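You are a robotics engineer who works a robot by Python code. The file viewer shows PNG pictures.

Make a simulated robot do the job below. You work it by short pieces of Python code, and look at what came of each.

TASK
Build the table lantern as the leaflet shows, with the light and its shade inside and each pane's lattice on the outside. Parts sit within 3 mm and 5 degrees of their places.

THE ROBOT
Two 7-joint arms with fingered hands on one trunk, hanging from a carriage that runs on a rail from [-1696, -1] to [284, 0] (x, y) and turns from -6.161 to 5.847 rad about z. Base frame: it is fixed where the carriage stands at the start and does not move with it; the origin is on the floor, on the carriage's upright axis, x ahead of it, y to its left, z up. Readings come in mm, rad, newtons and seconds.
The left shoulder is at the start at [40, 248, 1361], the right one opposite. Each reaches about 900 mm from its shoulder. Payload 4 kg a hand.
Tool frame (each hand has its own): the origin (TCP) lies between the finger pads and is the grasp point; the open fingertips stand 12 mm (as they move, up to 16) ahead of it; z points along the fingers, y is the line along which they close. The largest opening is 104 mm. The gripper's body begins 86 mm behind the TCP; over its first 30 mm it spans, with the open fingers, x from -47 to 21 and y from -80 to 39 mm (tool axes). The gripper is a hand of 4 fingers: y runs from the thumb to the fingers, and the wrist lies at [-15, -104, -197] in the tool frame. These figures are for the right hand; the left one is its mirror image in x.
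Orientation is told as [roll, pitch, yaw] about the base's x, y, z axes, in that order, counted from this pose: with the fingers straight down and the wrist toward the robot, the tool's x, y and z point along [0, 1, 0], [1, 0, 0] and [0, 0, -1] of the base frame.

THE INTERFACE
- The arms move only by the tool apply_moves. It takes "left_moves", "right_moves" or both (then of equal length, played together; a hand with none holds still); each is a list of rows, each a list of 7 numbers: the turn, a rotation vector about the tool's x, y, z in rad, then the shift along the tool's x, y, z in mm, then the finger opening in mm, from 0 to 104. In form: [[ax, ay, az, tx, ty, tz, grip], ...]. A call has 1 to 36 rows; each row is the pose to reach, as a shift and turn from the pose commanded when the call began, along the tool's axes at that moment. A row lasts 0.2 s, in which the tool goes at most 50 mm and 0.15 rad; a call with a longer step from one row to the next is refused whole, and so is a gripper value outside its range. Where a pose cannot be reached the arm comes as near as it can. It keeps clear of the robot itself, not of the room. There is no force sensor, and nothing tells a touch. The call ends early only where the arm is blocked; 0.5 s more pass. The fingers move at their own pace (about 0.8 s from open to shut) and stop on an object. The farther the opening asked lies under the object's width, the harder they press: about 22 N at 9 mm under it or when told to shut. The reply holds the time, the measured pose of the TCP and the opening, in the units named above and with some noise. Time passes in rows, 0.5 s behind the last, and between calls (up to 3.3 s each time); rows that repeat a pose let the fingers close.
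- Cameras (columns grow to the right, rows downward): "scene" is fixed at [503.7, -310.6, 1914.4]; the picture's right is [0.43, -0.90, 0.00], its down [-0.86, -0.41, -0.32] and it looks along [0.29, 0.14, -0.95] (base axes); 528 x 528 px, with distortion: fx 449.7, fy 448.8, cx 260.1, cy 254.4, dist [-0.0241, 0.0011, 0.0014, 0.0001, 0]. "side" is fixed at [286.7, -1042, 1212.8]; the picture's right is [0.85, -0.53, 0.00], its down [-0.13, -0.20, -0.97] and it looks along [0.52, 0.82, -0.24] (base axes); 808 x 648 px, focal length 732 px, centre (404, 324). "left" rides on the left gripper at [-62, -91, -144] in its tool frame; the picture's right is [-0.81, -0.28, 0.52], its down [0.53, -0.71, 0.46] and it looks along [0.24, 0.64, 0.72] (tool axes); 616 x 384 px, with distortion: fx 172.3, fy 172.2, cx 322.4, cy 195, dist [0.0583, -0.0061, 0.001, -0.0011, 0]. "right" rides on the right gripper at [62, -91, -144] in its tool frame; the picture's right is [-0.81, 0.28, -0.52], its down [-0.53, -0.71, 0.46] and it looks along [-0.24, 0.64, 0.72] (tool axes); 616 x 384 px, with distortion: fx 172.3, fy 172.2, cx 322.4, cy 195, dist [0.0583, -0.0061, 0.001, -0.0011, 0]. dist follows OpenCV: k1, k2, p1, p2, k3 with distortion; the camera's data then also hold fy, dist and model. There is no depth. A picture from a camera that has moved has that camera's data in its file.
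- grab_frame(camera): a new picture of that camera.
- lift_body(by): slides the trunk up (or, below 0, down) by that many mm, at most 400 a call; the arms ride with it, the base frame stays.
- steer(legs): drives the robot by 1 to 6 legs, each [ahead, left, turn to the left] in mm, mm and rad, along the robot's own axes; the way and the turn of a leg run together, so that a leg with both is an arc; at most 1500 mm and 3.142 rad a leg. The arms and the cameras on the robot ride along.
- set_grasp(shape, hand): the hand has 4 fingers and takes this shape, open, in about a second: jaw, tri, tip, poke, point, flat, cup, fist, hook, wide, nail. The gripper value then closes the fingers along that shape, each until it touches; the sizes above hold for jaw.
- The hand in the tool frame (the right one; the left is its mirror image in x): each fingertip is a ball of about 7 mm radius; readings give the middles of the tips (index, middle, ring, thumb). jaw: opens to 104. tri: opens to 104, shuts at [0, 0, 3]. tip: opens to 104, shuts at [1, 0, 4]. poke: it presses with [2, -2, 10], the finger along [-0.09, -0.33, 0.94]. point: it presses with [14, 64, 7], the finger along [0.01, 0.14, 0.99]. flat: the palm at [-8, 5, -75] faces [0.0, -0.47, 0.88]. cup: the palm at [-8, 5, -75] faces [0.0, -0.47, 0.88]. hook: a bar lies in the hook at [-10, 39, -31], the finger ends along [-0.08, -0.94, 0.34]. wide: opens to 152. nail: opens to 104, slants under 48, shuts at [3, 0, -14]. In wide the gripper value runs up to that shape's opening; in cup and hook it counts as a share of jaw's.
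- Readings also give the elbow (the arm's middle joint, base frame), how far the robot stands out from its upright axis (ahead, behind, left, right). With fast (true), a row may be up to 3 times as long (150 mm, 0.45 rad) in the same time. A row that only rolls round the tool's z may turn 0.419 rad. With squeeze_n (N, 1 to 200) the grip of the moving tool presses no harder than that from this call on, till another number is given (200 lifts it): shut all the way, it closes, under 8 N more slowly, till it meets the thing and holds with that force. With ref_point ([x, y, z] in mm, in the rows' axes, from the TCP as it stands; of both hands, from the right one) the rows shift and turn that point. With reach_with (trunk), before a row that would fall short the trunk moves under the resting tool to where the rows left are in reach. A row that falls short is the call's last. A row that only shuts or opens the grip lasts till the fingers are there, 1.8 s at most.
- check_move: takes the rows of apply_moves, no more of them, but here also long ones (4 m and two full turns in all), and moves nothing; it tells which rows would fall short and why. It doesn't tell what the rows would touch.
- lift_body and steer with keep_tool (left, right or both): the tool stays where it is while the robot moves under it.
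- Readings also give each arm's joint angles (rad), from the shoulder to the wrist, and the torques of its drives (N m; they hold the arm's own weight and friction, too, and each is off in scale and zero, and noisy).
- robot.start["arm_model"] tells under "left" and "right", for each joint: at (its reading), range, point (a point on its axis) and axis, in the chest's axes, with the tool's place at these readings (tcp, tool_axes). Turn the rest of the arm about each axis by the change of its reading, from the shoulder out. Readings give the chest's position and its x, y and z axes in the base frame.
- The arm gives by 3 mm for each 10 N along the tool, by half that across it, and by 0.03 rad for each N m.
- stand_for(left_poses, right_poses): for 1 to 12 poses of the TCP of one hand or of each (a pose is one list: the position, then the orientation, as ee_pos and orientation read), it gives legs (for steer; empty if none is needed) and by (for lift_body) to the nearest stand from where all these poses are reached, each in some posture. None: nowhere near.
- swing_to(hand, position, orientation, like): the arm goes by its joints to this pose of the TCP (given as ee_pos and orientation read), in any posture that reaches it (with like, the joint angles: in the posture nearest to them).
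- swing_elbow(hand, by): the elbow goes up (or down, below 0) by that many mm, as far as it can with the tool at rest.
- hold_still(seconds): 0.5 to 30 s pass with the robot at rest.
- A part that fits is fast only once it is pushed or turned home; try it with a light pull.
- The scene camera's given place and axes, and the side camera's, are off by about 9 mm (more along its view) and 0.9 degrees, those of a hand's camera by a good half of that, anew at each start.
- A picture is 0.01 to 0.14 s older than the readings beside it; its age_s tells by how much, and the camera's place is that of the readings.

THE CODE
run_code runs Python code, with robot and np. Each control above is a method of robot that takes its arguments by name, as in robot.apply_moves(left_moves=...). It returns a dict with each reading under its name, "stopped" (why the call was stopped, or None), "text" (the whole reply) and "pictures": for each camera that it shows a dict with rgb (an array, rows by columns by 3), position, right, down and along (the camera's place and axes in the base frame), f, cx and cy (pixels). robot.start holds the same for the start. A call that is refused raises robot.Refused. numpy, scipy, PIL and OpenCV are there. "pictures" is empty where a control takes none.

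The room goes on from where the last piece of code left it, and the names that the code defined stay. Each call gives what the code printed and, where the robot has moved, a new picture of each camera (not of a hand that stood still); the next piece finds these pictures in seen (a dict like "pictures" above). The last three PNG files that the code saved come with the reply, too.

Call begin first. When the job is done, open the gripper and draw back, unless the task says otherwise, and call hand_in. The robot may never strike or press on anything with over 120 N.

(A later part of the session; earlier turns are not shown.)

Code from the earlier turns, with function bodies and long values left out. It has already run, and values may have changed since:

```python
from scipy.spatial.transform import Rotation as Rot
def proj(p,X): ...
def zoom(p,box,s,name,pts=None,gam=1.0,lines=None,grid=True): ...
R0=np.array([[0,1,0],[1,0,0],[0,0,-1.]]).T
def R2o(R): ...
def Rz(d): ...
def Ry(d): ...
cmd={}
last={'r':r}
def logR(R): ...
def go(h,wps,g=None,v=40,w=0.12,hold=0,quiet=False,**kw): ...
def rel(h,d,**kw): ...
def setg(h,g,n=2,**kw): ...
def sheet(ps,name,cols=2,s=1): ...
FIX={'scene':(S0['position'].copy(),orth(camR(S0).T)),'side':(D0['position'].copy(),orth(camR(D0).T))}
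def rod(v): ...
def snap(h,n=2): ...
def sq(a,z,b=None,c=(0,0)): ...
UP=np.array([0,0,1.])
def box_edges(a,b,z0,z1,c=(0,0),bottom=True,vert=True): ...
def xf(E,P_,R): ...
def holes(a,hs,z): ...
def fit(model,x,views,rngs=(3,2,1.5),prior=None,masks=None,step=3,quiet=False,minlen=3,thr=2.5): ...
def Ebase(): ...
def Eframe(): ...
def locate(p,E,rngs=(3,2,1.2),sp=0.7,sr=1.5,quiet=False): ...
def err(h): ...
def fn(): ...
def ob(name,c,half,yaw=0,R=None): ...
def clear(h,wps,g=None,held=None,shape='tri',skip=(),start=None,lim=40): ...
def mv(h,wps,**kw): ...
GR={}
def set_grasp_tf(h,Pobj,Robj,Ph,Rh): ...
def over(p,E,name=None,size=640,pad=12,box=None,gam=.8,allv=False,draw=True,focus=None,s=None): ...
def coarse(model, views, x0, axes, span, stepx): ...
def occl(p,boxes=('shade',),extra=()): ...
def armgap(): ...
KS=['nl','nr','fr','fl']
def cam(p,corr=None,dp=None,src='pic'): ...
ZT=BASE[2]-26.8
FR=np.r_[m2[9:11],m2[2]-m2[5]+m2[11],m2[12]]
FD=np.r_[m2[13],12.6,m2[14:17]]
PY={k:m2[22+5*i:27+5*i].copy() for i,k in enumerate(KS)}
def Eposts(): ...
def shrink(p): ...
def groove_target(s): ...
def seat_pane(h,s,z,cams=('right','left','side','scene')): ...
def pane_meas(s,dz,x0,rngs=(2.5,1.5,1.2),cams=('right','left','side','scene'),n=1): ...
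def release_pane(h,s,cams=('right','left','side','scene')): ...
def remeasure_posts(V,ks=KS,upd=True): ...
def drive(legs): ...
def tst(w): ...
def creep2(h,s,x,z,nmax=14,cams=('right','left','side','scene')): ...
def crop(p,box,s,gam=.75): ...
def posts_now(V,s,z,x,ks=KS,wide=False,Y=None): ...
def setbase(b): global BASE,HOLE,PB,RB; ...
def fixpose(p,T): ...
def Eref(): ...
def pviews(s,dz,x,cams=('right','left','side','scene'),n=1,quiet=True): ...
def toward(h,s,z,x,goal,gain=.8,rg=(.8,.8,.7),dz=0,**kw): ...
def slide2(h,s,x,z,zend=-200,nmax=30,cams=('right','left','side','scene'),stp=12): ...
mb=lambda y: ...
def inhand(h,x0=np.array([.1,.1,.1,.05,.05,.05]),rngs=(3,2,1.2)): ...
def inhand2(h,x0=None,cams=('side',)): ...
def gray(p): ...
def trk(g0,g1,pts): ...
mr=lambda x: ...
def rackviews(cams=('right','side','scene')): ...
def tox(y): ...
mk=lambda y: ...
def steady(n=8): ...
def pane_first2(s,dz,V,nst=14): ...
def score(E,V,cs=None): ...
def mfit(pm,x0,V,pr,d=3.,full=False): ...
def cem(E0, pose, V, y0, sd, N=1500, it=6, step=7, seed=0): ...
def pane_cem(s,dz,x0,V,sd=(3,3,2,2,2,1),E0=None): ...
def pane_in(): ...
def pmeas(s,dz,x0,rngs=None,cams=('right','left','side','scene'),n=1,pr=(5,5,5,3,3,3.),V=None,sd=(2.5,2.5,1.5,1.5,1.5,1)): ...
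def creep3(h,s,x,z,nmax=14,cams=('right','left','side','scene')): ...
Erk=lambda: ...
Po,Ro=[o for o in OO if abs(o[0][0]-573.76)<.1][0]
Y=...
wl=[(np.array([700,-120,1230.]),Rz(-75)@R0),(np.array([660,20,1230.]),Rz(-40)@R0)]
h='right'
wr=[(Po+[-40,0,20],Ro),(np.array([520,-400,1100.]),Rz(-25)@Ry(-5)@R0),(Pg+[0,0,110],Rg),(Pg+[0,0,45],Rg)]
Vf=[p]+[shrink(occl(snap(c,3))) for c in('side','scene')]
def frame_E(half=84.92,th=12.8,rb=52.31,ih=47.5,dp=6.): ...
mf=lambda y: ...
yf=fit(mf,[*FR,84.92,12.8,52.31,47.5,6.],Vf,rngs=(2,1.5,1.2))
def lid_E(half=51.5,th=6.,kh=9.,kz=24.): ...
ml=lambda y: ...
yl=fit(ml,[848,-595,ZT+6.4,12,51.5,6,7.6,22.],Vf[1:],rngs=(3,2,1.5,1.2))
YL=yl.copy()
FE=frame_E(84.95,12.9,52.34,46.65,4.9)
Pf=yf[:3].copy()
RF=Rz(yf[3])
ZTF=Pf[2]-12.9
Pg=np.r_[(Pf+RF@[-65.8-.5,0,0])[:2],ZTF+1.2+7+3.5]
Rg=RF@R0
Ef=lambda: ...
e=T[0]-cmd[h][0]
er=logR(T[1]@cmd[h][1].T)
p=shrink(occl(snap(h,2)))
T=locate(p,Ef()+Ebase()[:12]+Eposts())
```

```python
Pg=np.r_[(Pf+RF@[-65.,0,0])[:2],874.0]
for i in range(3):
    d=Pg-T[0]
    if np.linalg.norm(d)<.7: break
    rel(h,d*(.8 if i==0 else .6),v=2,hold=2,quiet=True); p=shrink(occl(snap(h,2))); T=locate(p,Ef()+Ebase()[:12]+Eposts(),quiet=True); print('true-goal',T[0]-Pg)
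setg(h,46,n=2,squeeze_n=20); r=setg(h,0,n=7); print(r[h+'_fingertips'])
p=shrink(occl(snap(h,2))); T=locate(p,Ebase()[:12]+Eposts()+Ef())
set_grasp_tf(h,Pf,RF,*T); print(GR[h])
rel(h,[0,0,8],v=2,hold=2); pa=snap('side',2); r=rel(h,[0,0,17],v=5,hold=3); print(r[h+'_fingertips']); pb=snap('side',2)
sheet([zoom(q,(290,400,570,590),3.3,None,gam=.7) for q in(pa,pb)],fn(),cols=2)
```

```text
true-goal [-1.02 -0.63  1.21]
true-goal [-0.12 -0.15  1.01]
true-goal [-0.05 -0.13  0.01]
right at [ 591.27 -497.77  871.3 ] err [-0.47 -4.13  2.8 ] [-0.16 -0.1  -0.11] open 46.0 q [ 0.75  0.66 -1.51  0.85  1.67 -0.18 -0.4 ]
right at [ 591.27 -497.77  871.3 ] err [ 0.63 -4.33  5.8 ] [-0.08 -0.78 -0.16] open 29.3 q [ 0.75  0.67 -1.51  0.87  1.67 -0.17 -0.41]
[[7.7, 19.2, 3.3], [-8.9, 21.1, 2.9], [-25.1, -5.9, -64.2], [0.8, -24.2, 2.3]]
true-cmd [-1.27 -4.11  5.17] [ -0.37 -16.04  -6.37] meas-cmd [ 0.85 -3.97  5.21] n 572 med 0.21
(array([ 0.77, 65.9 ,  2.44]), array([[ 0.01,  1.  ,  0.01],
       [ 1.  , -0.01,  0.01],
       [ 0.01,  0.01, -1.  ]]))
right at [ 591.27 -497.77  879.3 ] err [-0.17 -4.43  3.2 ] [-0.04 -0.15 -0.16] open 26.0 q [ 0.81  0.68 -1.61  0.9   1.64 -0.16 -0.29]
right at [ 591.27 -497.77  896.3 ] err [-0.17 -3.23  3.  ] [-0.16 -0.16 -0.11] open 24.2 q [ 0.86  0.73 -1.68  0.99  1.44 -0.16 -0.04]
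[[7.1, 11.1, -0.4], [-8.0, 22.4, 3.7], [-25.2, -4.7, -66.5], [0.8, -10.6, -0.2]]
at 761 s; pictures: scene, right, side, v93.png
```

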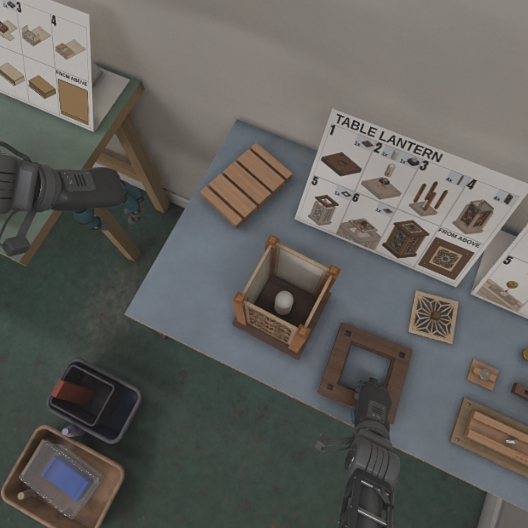

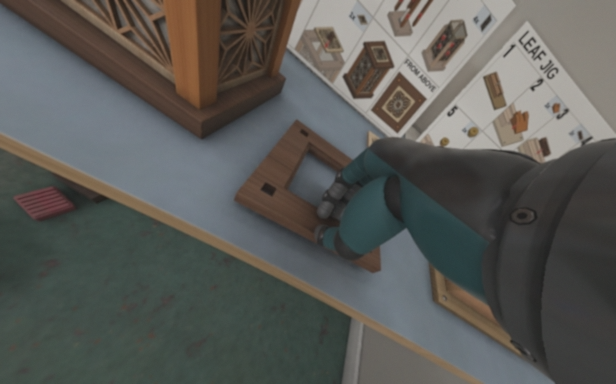

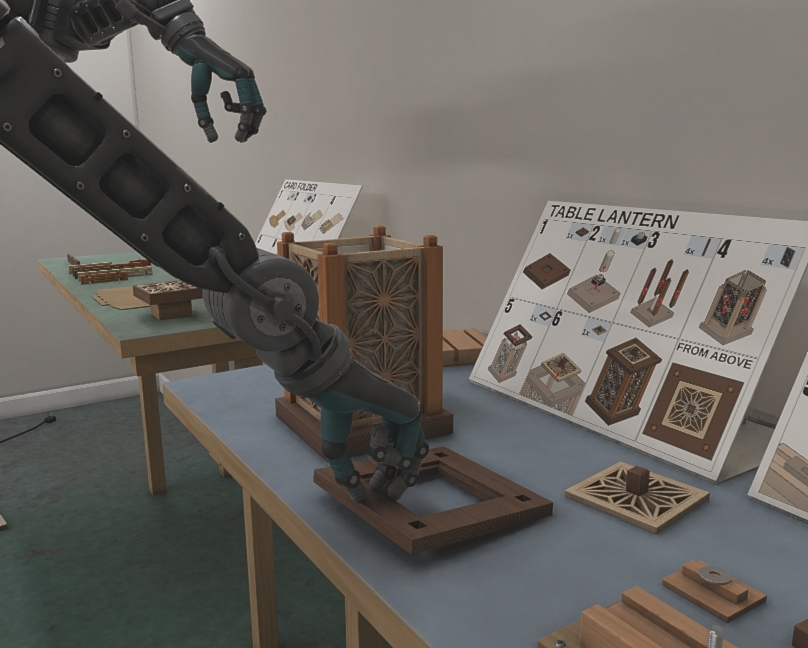

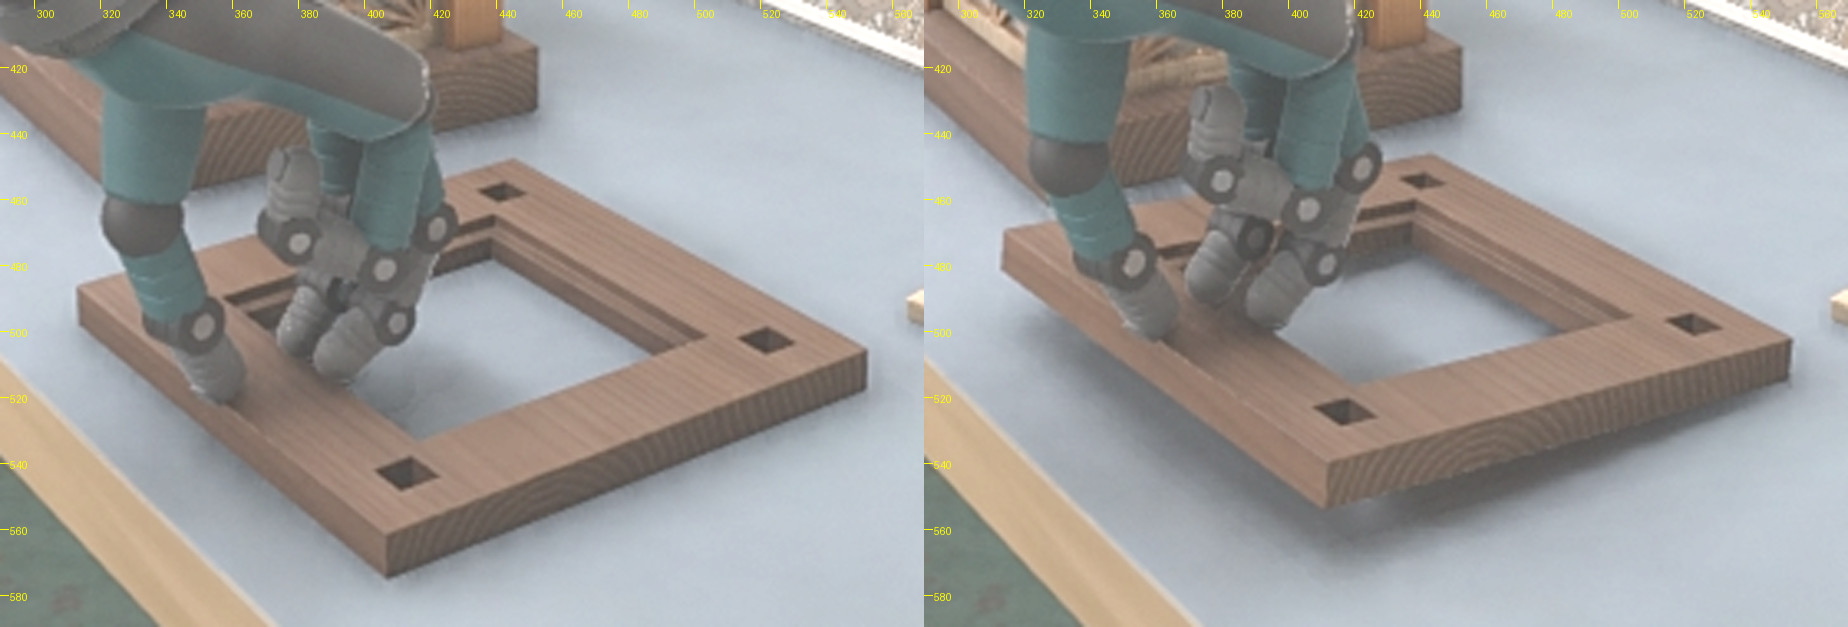

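```python
pz=snap('side',3); pzr=snap(h,2)
rel(h,[0,0,-21],v=5,hold=1); r=setg(h,58,n=3); rel(h,[0,0,30],v=8,hold=1)
zoom(pz,(300,420,440,560),8,fn(),gam=.7)
```

```text
!! time_s: 762.7
left_ee_pos: [658.9, 16.1, 1228.9]
left_orientation: [0.0, -0.003, -0.698]
left_opening: 29.0
left_shape: tri
left_fingertips: [[-7.3, 21.0, 4.2], [8.4, 21.4, 2.8], [25.1, -7.0, -55.4], [-0.7, -21.7, 3.9]]
left_joint angles: [0.862, 1.107, -1.105, 2.264, 0.777, -1.141, 0.801]
left_joint torques: [9.41, 3.74, 7.0, 3.96, -0.49, 0.61, 0.03]
left_elbow: [501.5, 437.6, 1418.6]
right_ee_pos: [596.6, -501.4, 884.6]
right_orientation: [0.007, -0.003, 0.028]
right_opening: 0.1
right_shape: tri
right_fingertips: [[8.3, 10.0, 4.2], [-8.1, 5.6, 3.8], [-25.3, -7.6, -56.5], [2.6, -5.7, 2.8]]
right_joint angles: [0.799, 0.677, -1.585, 0.89, 1.653, -0.169, -0.323]
right_joint torques: [7.17, 5.55, 0.48, -1.44, -0.48, -0.48, -0.2]
right_elbow: [244.5, -482.5, 1325.4]
right joints allow a turn about the tool's z of: [0.0, 0.0]
trunk travel left (down, up): [-640.0, 123.0]
robot x, y, heading: [156.8, -0.7, -0.332]
stands out: [627.0, 94.0, 599.0, 492.0]
chest position: [161.1, -0.8, 1519.4]
chest axes: [[0.9444, -0.3287, 0.0008], [0.3287, 0.9444, -0.0005], [-0.0006, 0.0007, 1.0]]
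Traceback (most recent call last):
  File "code166", line 3, in <module>
    rel(h,[0,0,-21],v=5,hold=1); r=setg(h,58,n=3); rel(h,[0,0,30],v=8,hold=1)
    ~~~^^^^^^^^^^^^^^^^^^^^^^^^
  File "code6", line 35, in rel
    def rel(h,d,**kw): return go(h,[(cmd[h][0]+np.array(d,float),cmd[h][1])],**kw)
                              ~~^^^^^^^^^^^^^^^^^^^^^^^^^^^^^^^^^^^^^^^^^^^^^^^^^^
  File "code6", line 30, in go
    print('!!',r['text']); sync(h,r); raise RuntimeError('move fell short')
                                      ^^^^^^^^^^^^^^^^^^^^^^^^^^^^^^^^^^^^^
RuntimeError: move fell short
at 763 s; pictures: scene, right, side
```

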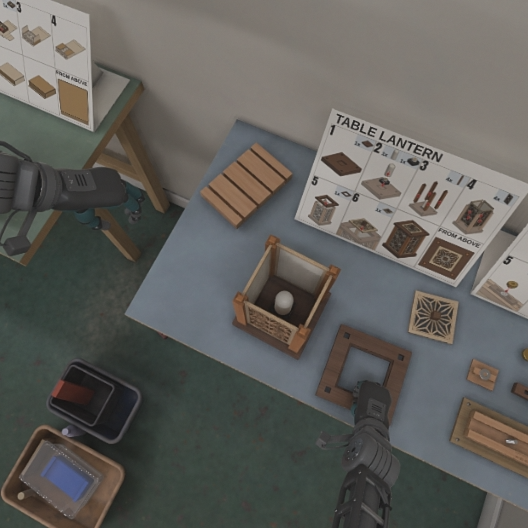

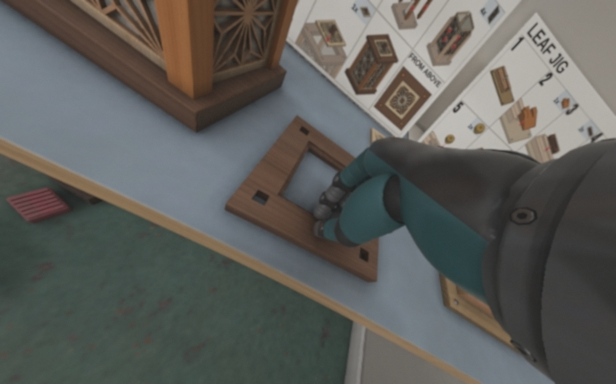

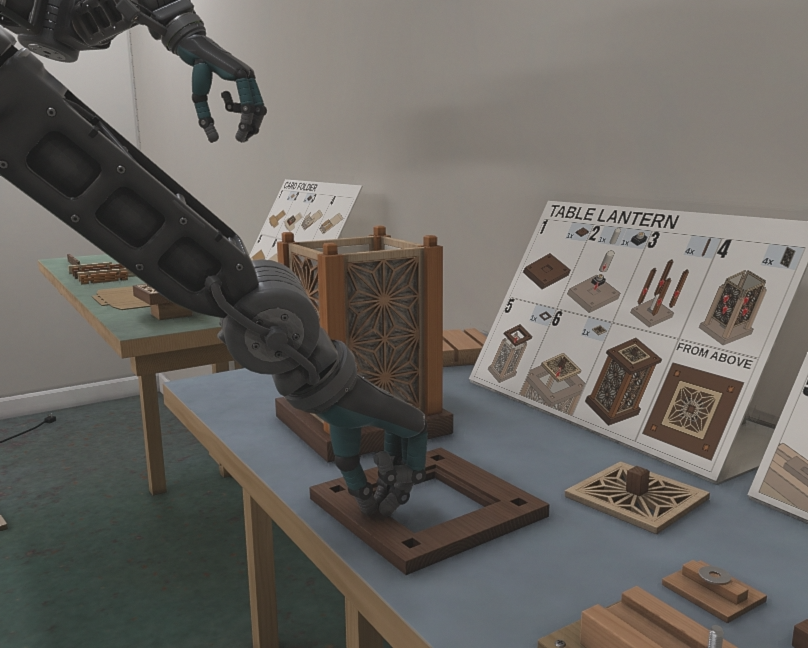

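```python
print(cmd[h][0],np.degrees(R2o(cmd[h][1])))
go(h,[(np.array([591,-499,925.]),Rg)],v=10,hold=1); setg(h,58,n=3)
def frame_views(cams=('right','side','scene'),n=2):
    V=[]
    for c in cams:
        p=shrink(occl(snap(c,n)))
        if c not in FIX: locate(p,Ebase()[:12]+Eposts()+ml(YL),quiet=True)
        V.append(p)
    return V
def frame_fit(V,y0,wide=True):
    m=lambda y:xf(FE,np.array([y[0],y[1],Pf[2]]),Rz(y[2]))
    if wide: y0=coarse(m,V,y0,(0,1,2),(8,8,3),(2,2,1))
    return fit(m,y0,V,rngs=(3,2,1.2)),m
V=frame_views(); y,m=frame_fit(V,[*Pf[:2],yf[3]])
Pf[:2]=y[:2]; RF=Rz(y[2]); FR=np.array([*Pf,y[2]]); ob('frame',Pf-[0,0,6.5],(85,85,6.5),R=RF)
ct=cam(V[1]); cs_=cam(V[2])
zoom(pz,(300,420,440,560),6,fn(),gam=.7)
te=lambda y:[(np.array([y[0]+(-330+500)*y[1],-330,ZTF]),np.array([y[0]+(-680+500)*y[1],-680,ZTF]),UP,UP)]
sheet([over(p,m(y)+te([545,0]),size=600) for p in V],fn(),cols=3)
```

```text
[ 596.6 -501.4  884.6] [ 0.4  -0.17  1.6 ]
right at [ 591. -499.  925.] err [-6.4 -0.6 -4. ] [-0.17  0.05  0.24] open 0.0 q [ 0.85  0.81 -1.61  1.12  1.15 -0.21  0.2 ]
right at [ 591. -499.  925.] err [-6.2 -0.5 -4.1] [-0.23 -0.01  0.3 ] open 57.7 q [ 0.85  0.81 -1.61  1.12  1.15 -0.21  0.2 ]
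fit [ 657.69 -496.16    2.98] sd [0.02 0.02 0.02] n [242, 561, 247] med 0.17
at 766 s; pictures: scene, right, side, v94.png, v95.png
```

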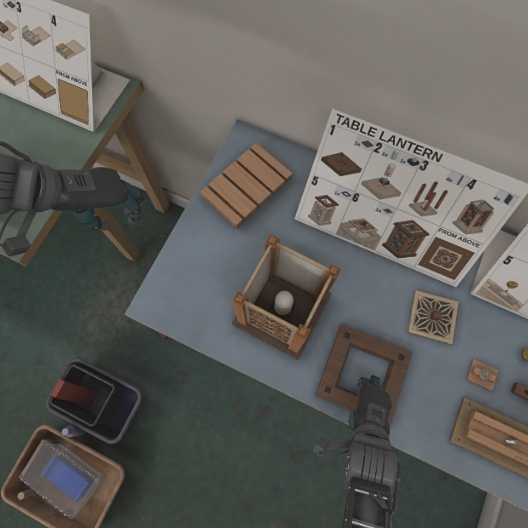

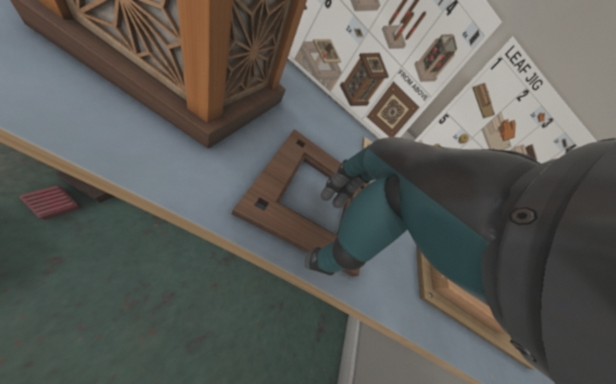

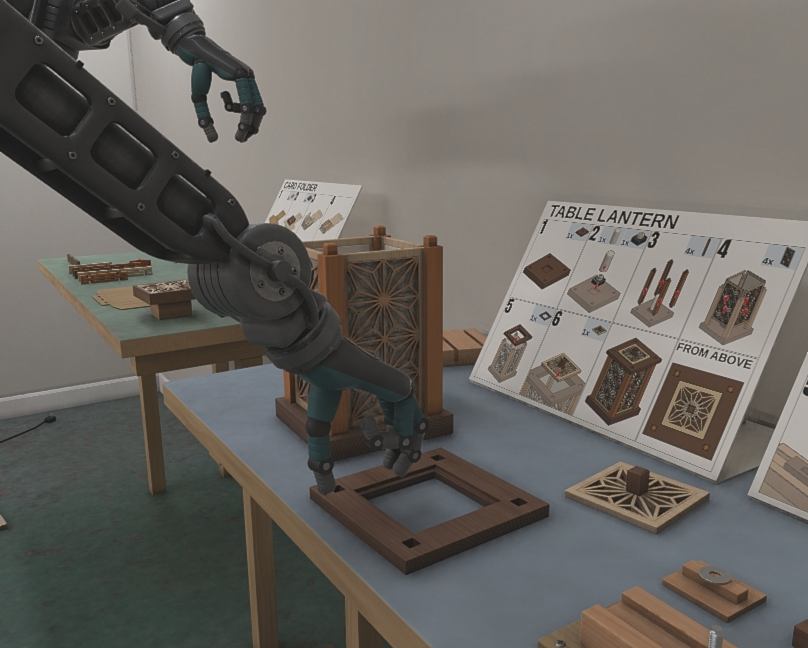

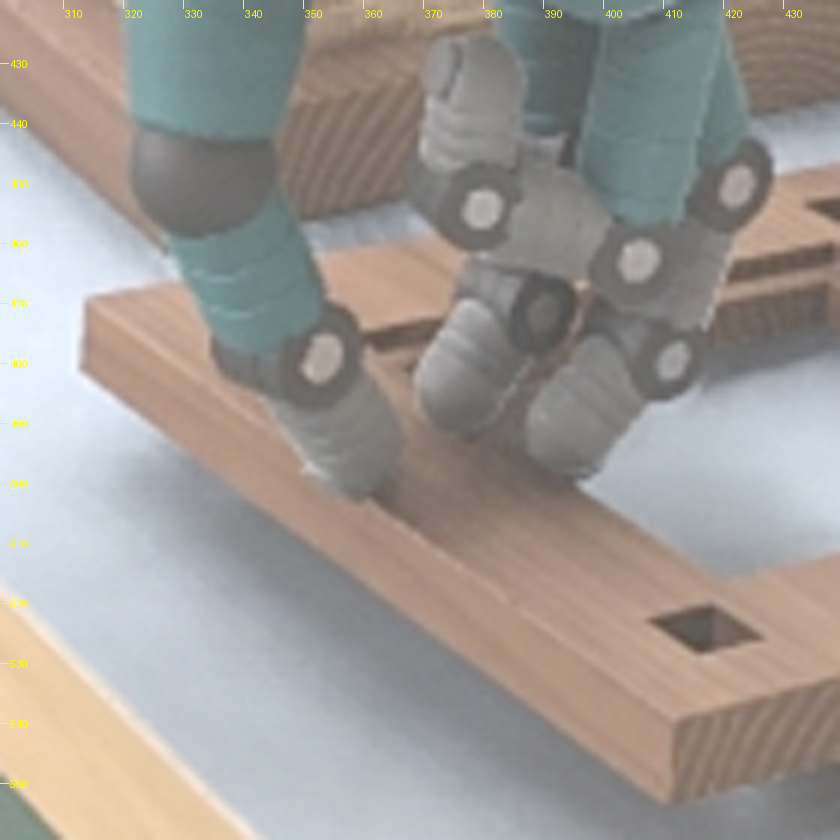

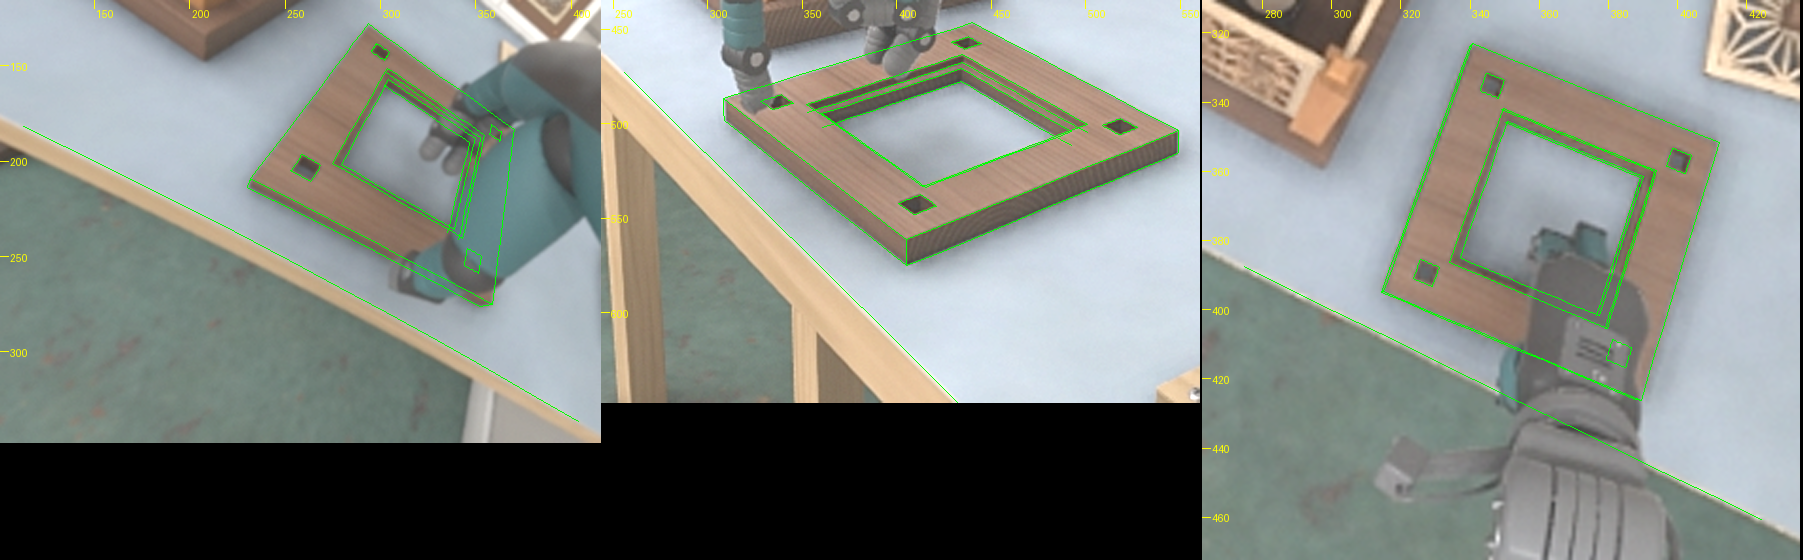

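```python
cmd[h]=(cmd[h][0]-np.array([5.33,-3.63,9.3]),cmd[h][1]); print(err(h))
yt=fit(te,[543.5,.001],V,rngs=(2,1.5,1.2)); 
Rg=RF@R0; Pg=np.r_[(Pf+RF@[-65.,0,0])[:2],874.3]
REF=lambda:Ebase()[:12]+Eposts()+ml(YL)+te(yt)
p=shrink(occl(snap(h,2))); T=locate(p,REF()+xf(FE,Pf,RF))
def servo(h,Pg,Rg,E,n=3,tol=.7,first=.85,v=4):
    global T,p
    for i in range(n):
        d=Pg-T[0]; er=logR(Rg@T[1].T)
        if np.linalg.norm(d)<tol and np.linalg.norm(er)<.006: break
        go(h,[(cmd[h][0]+d*(first if i==0 else .6),rod(er*.8)@cmd[h][1])],v=v if i==0 else 2,w=.03,hold=2,quiet=True)
        p=shrink(occl(snap(h,2))); T=locate(p,E,quiet=True); print('true-goal',T[0]-Pg,np.degrees(logR(T[1]@Rg.T)))
servo(h,Pg+[0,0,4],Rg,REF()+xf(FE,Pf,RF),n=1,first=.95,v=6)
servo(h,Pg,Rg,REF()+xf(FE,Pf,RF))
r=setg(h,46,n=3); print(r[h+'_fingertips'])
```

```text
[-0.87 -4.13  5.2 ]
fit [543.59  -0.  ] sd [0.03 0.  ] n [107, 81, 36] med 0.23
true-cmd [-1.04 -3.71  4.21] [-4.97  2.35  3.7 ] meas-cmd [-0.78 -3.43  3.86] n 968 med 0.18
true-goal [-1.18  0.66  1.1 ] [-0.36  0.13 -0.03]
true-goal [-0.   -0.37  0.73] [ 0.12  0.36 -0.08]
true-goal [ 0.29 -0.06  0.53] [-0.19 -0.2  -0.11]
right at [ 594.41 -496.14  871.4 ] err [-1.11 -3.56  3.2 ] [-0.47  0.32  0.32] open 45.8 q [ 0.76  0.65 -1.52  0.84  1.76 -0.18 -0.5 ]
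[[8.4, 30.3, 4.4], [-8.5, 29.6, 3.7], [-25.0, -6.9, -55.4], [-0.4, -30.7, 3.0]]
at 771 s; pictures: scene, right, side
```

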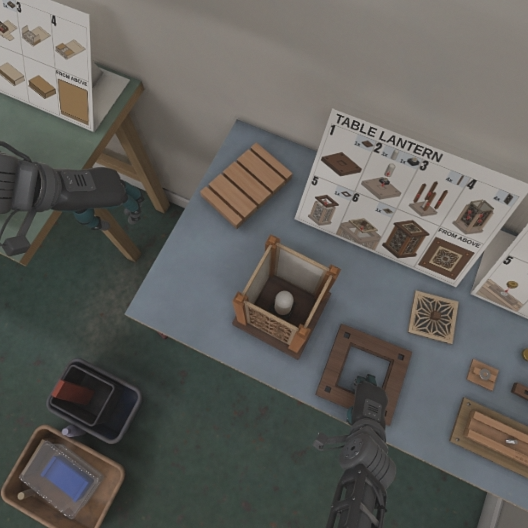

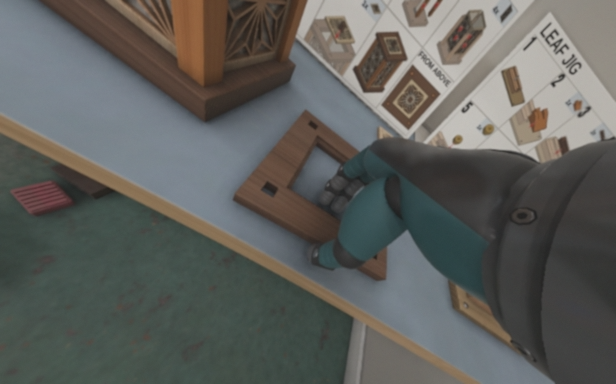

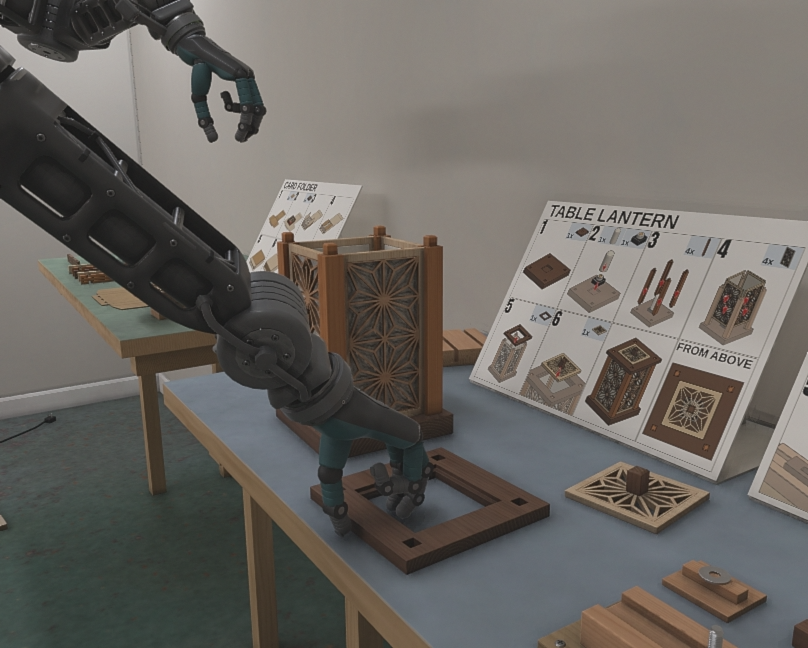

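```python
def upd_frame(dx=(0,0),wide=True):
    global V,Pf,RF,FR,T
    V=frame_views(); y,m=frame_fit(V,[Pf[0]+dx[0],Pf[1]+dx[1],FR[3]],wide)
    Pf[:2]=y[:2]; RF=Rz(y[2]); FR=np.array([*Pf,y[2]]); ob('frame',Pf-[0,0,6.5],(85,85,6.5),R=RF); T=V[0]['true']
    print('   hand in frame',RF.T@(T[0]-Pf),'TCP z',round(T[0][2],1)); return m(y)
def frame_views(cams=('right','side','scene'),n=2):
    V=[]
    for c in cams:
        p=shrink(occl(snap(c,n)))
        if c not in FIX: locate(p,REF(),quiet=True)
        V.append(p)
    return V
for st,ex in((32,28),(30,30)):
    go(h,[(cmd[h][0]+[-st,0,874.3-T[0][2]],Rz(-1.2)@cmd[h][1])],v=5,hold=2); E=upd_frame((-ex,0))
sheet([over(p,E+te(yt),size=600,focus=[Pf+[a,b,0] for a in(-110,100) for b in(-100,100)]) for p in V],fn(),cols=3)
```

```text
right at [ 562.41 -496.14  870.87] err [ 1.29 -3.66  3.03] [-0.35  0.34  0.55] open 46.1 q [ 0.84  0.73 -1.77  0.98  1.49 -0.06 -0.06]
fit [ 633.38 -497.31    3.04] sd [0.02 0.02 0.02] n [227, 459, 255] med 0.21
   hand in frame [-70.35   1.15  -1.93] TCP z 872.9
right at [ 532.41 -496.14  872.24] err [-0.01 -3.56  2.96] [-0.57  0.17  0.32] open 46.5 q [ 0.62  0.83 -1.42  1.11  0.99 -0.15  0.23]
fit [ 603.99 -497.87    1.96] sd [0.02 0.02 0.02] n [236, 479, 259] med 0.2
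   hand in frame [-71.28   0.71   0.04] TCP z 874.9
at 775 s; pictures: scene, right, side, v96.png
```

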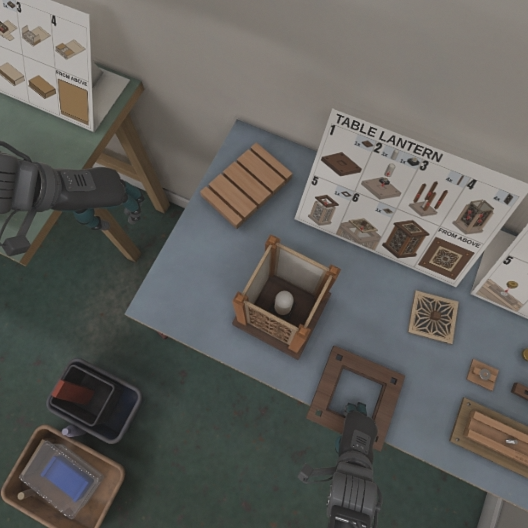

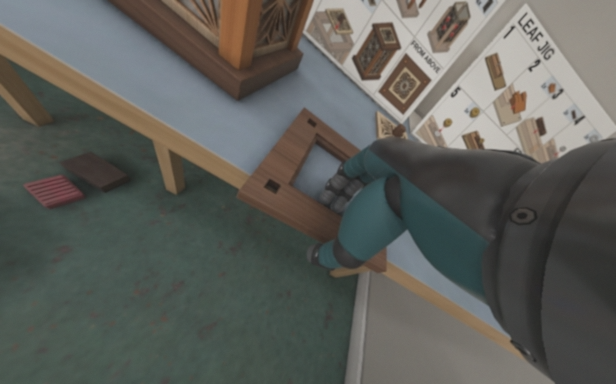

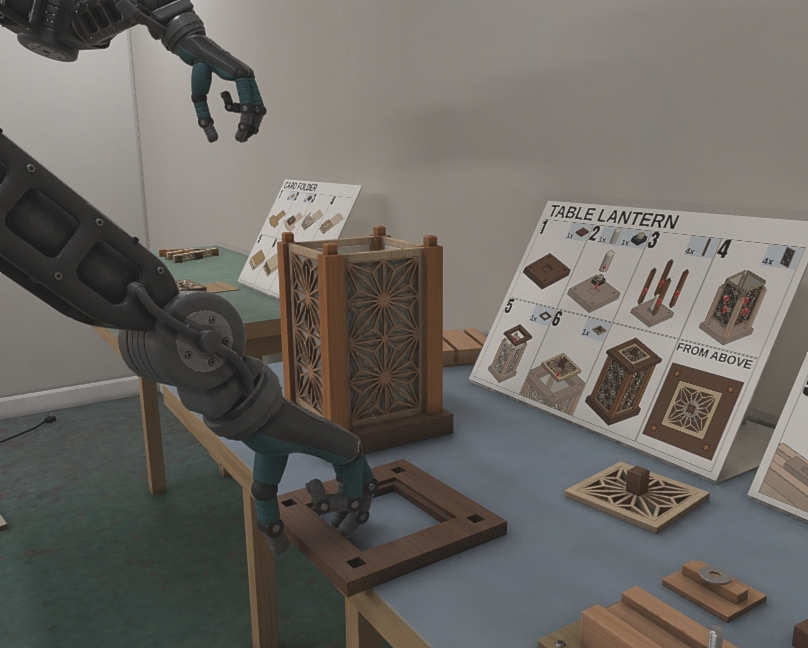

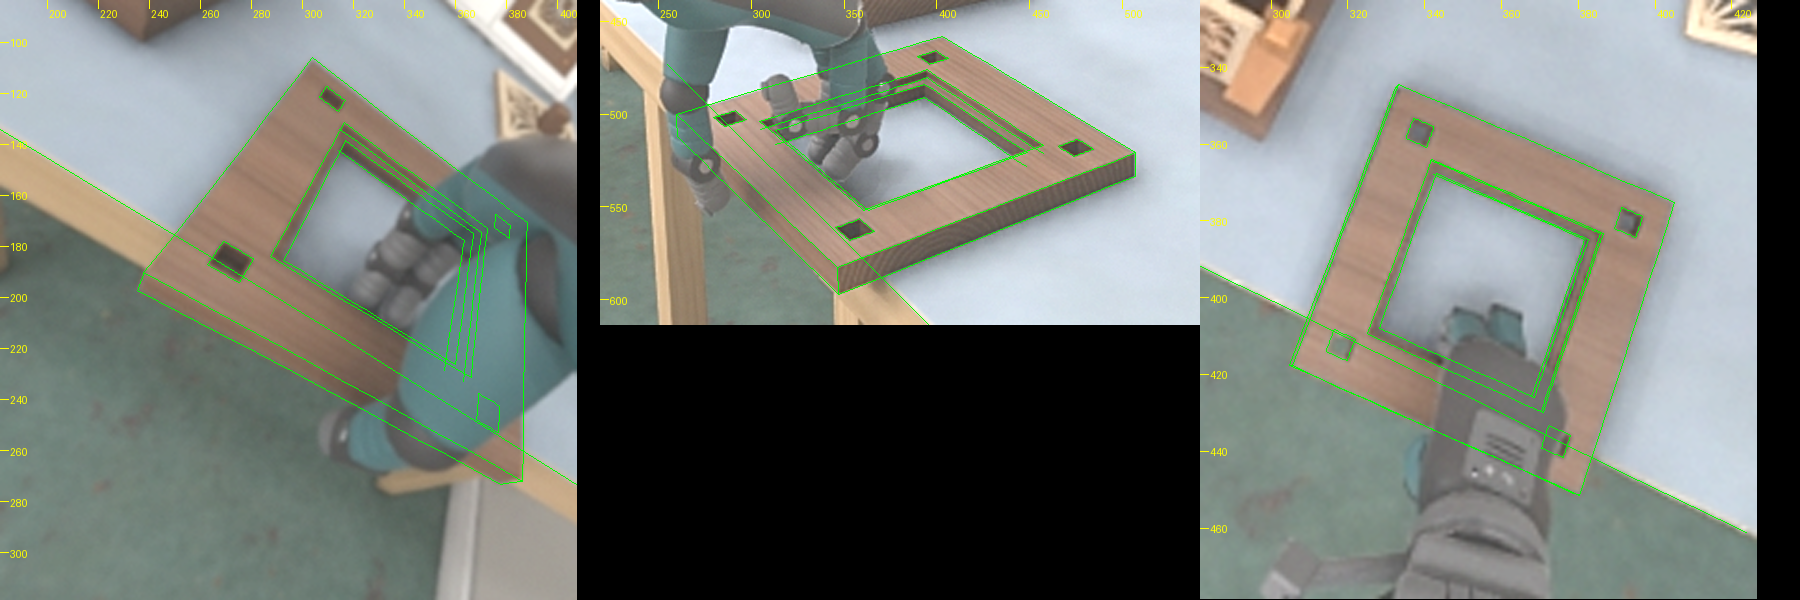

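```python
for st in (20,None):
    st=st or Pf[0]-571.5
    go(h,[(cmd[h][0]+[-st,0,(873.3-T[0][2])*.7],cmd[h][1])],v=4,hold=2); E=upd_frame((-st,0))
sheet([over(p,E+te(yt),size=600,focus=[Pf+[a,b,0] for a in(-110,100) for b in(-100,100)]) for p in V],fn(),cols=3)
```

```text
right at [ 512.41 -496.14  871.13] err [ 0.19 -2.76  3.47] [-0.57  0.17  0.32] open 45.8 q [ 0.54  0.87 -1.34  1.17  0.9  -0.16  0.27]
fit [ 583.96 -498.8     0.6 ] sd [0.02 0.03 0.02] n [236, 479, 260] med 0.23
   hand in frame [-71.1   1.2  -1. ] TCP z 873.9
right at [ 499.96 -496.14  870.74] err [ 0.24 -1.76  4.06] [-0.57  0.29  0.32] open 46.5 q [ 0.49  0.89 -1.29  1.21  0.85 -0.17  0.29]
fit [ 571.29 -498.81    0.47] sd [0.02 0.02 0.02] n [235, 488, 263] med 0.18
   hand in frame [-70.63   0.65  -0.86] TCP z 874.0
at 779 s; pictures: scene, right, side, v97.png
```

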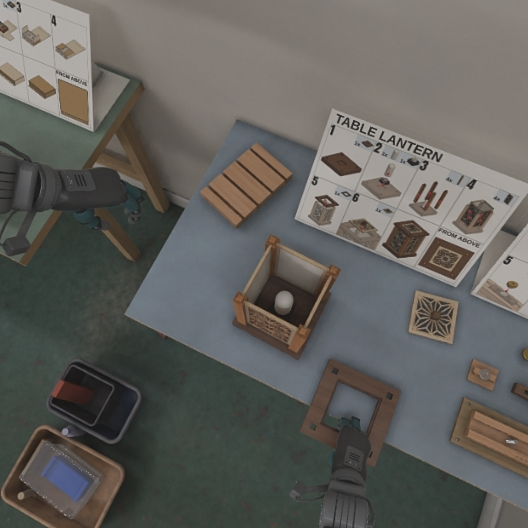

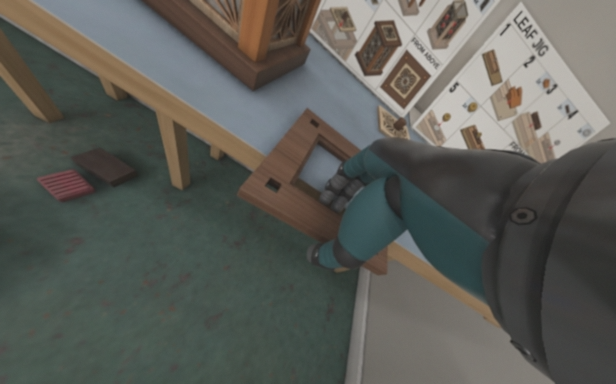

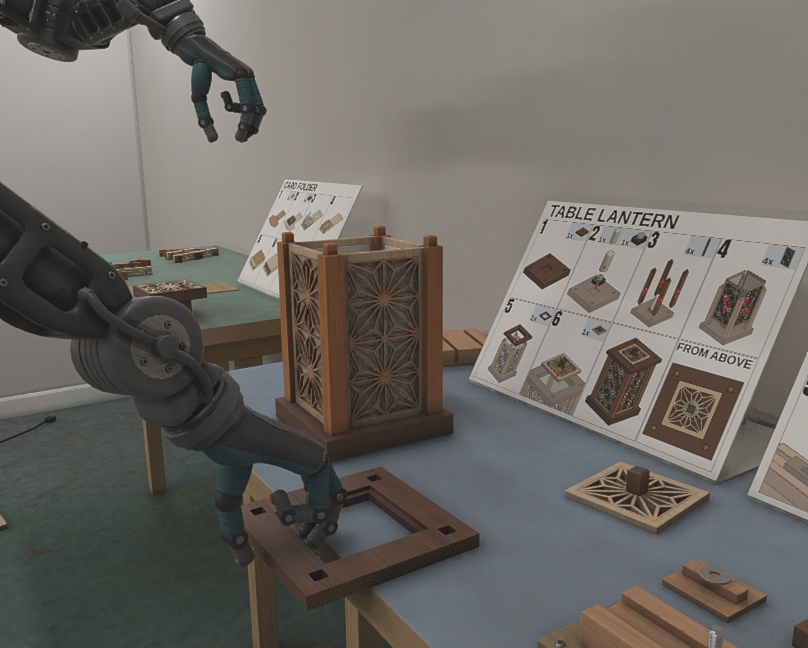

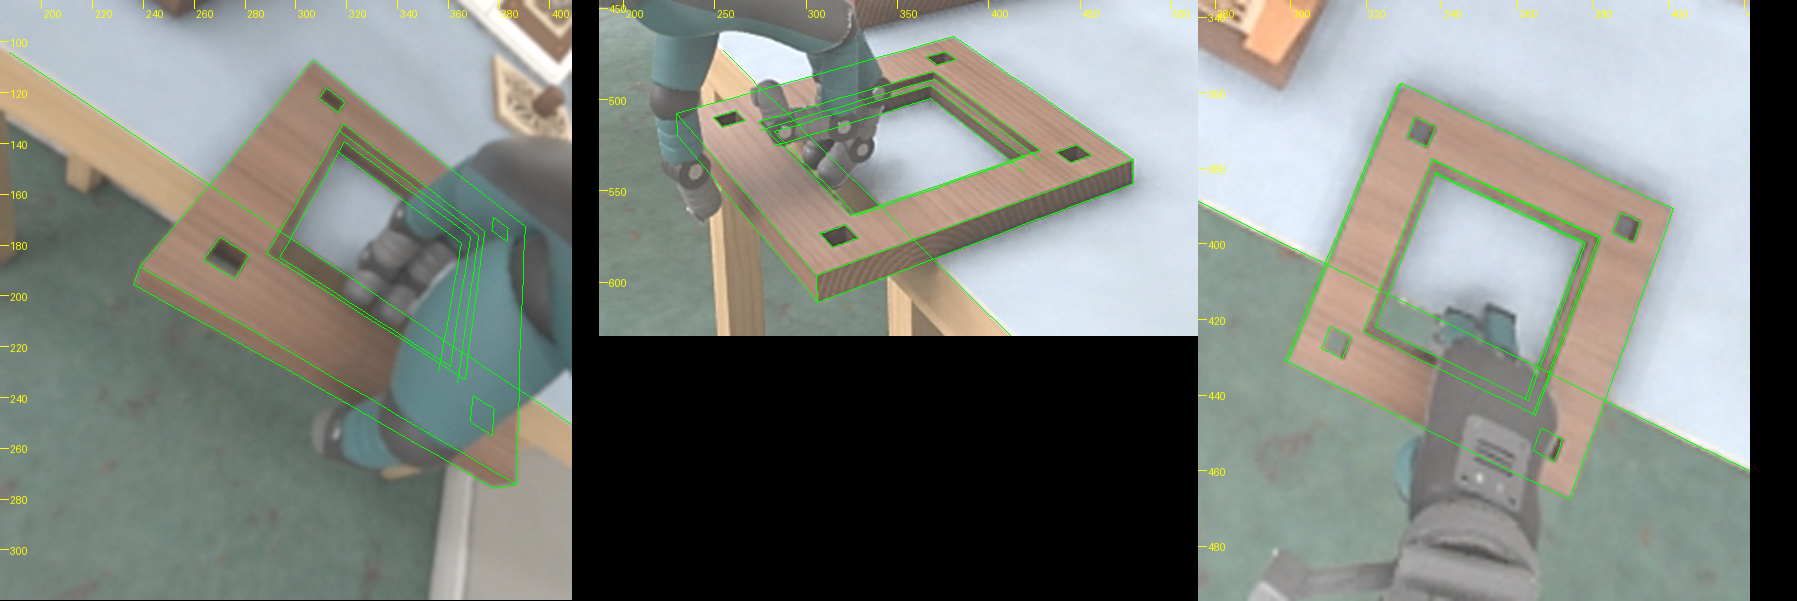

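```python
Rg=RF@R0
rel(h,[3.5,0,0],v=2,hold=1,quiet=True); p=shrink(occl(snap(h,2))); T=locate(p,REF()+xf(FE,Pf,RF),quiet=True)
Pg=np.r_[(Pf+RF@[-66.2,0,0])[:2],868.0]
servo(h,Pg,Rg,REF()+xf(FE,Pf,RF),n=3,v=2)
def tipview(box,sc=8):
    q=snap('side',3); c=cam(q); L=[]
    for t in np.array(last['r'][h+'_fingertips'])[[0,1,3]]:
        X=T[0]+T[1]@t; a=np.linspace(0,2*np.pi,25); L.append(proj(c,X+7*(np.cos(a)[:,None]*c['right']+np.sin(a)[:,None]*c['down'])))
    return zoom(q,box,sc,None,gam=.7,lines=L)
tipview((215,490,365,600)).save(fn())
E=upd_frame(wide=False)
```

```text
true-goal [-0.72 -0.17  1.43] [ 0.28 -0.08  0.02]
true-goal [-0.23  0.38 -0.23] [-0.21 -0.26  0.03]
fit [ 571.26 -498.69    0.51] sd [0.02 0.02 0.02] n [246, 480, 260] med 0.23
   hand in frame [-66.2    1.02  -7.67] TCP z 867.2
at 782 s; pictures: scene, right, side, v98.png
```

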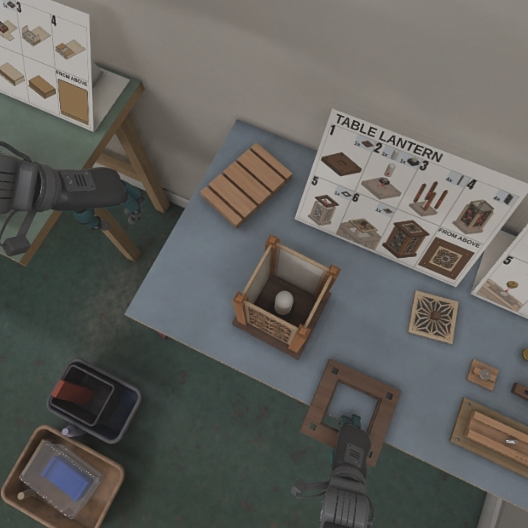

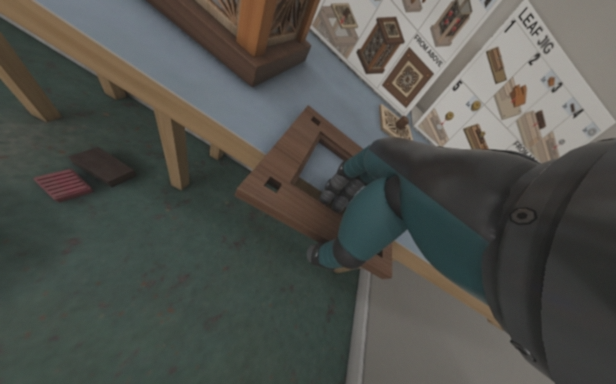

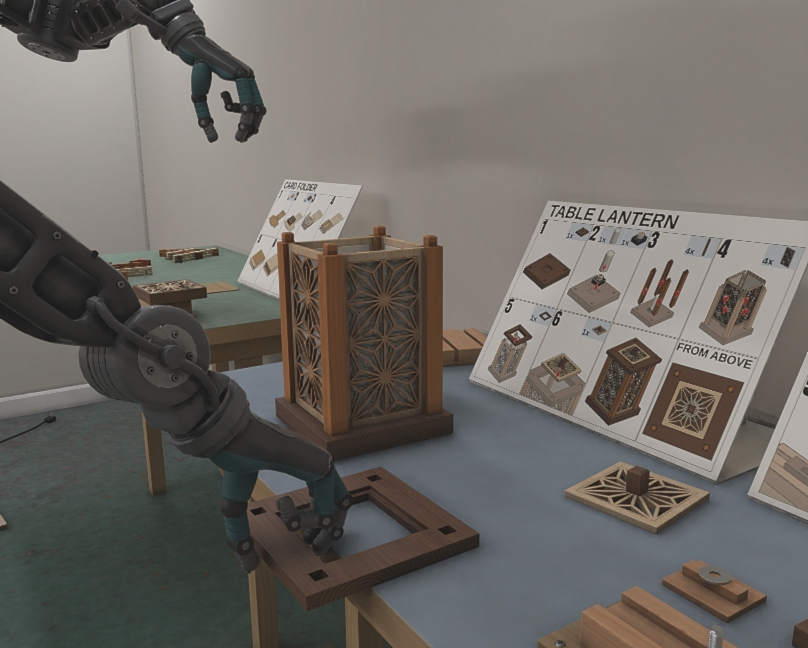

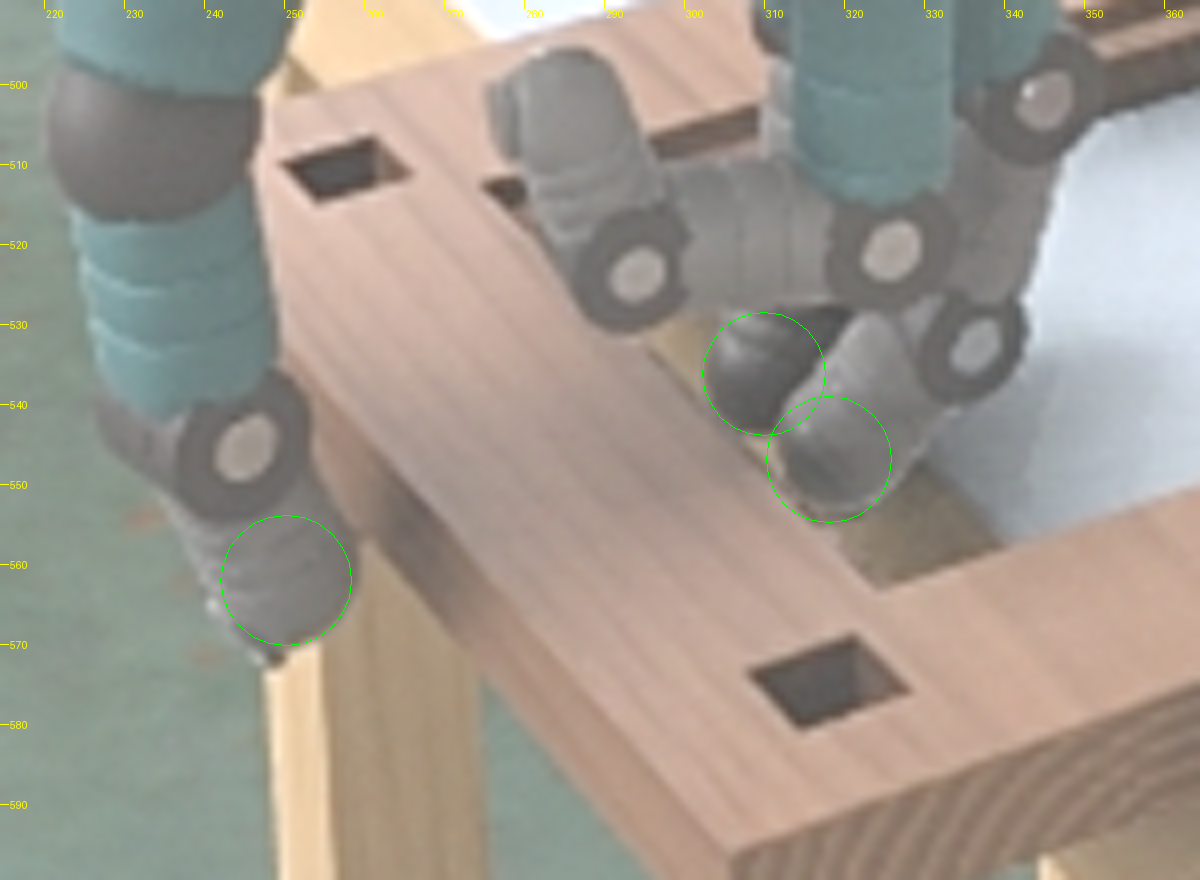

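```python
r=setg(h,40,n=2,squeeze_n=7); r=setg(h,0,n=7); print(r[h+'_fingertips']); r=rel(h,[0,0,0],hold=4,squeeze_n=15); print(r[h+'_fingertips'])
E=upd_frame(wide=False); set_grasp_tf(h,Pf.copy(),RF,*T); print(GR[h][0])
ia=tipview((215,440,485,620),3.3)
def fpose(P0,R0_): return lambda x: xf(FE,P0+x[:3],rod(np.radians(x[3:6]))@R0_)
def fcem(P0,R0_,x0,V,sd=(2,2,2,1.2,1.2,1.2),E0=None):
    pose=lambda Y:(P0+Y[:,:3],Rot.from_rotvec(np.radians(Y[:,3:])).as_matrix()@R0_)
    return cem(E0 or FE,pose,V,x0,sd,N=1200,step=8)[0]
def fmeas(P0,R0_,x0,V,sd=(2,2,2,1.2,1.2,1.2),quiet=False):
    xc=fcem(P0,R0_,x0,V,sd); x=fit(fpose(P0,R0_),xc,V,rngs=(1.5,1.2),quiet=True)
    if not quiet: print('frame',x,'sc',round(score(fpose(P0,R0_)(x),V)),'open',last['r'][h+'_opening'])
    return x
r=rel(h,[0,0,10],v=2,hold=2); print(r[h+'_fingertips'])
V=frame_views(); T=V[0]['true']; x=fmeas(Pf,RF,np.array([0,0,7,0,2,0.]),V,sd=(2,2,3,1.2,2,1.2))
sheet([ia,tipview((215,440,485,620),3.3)]+[over(p,fpose(Pf,RF)(x),size=700) for p in V[:2]],fn(),cols=2)
```

```text
right at [ 505.   -496.71  864.96] err [-0.2  -2.49  3.34] [-0.43  0.06  0.33] open 40.3 q [ 0.52  0.87 -1.33  1.17  0.89 -0.15  0.27]
right at [ 505.   -496.71  864.96] err [-0.2  -2.49  3.14] [-0.43  0.06  0.33] open 32.8 q [ 0.52  0.87 -1.33  1.17  0.89 -0.15  0.27]
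[[8.6, 23.5, 4.3], [-7.7, 24.4, 4.3], [-25.0, -4.2, -65.2], [-0.3, -25.1, 2.9]]
right at [ 505.   -496.71  864.96] err [-0.3  -2.39  3.24] [-0.43  0.06  0.33] open 30.5 q [ 0.52  0.87 -1.33  1.17  0.89 -0.15  0.27]
[[7.8, 23.4, 4.4], [-8.4, 22.6, 4.1], [-25.0, -4.2, -65.6], [-0.3, -25.1, 2.9]]
fit [ 570.35 -498.6     0.55] sd [0.02 0.02 0.02] n [244, 468, 261] med 0.22
   hand in frame [-66.09   0.5   -6.38] TCP z 868.5
[-0.32 66.11 -6.11]
right at [ 505.   -496.71  874.96] err [-0.2  -2.59  1.54] [-0.43  0.35  0.39] open 30.3 q [ 0.52  0.89 -1.31  1.21  0.88 -0.17  0.28]
[[7.8, 23.4, 4.4], [-8.4, 22.6, 4.1], [-25.0, -4.2, -65.6], [-0.3, -25.1, 2.9]]
frame [-0.03 -0.95  5.72  1.07  2.25 -0.  ] sc 661 open 30.3
at 788 s; pictures: scene, right, side, v99.png
```

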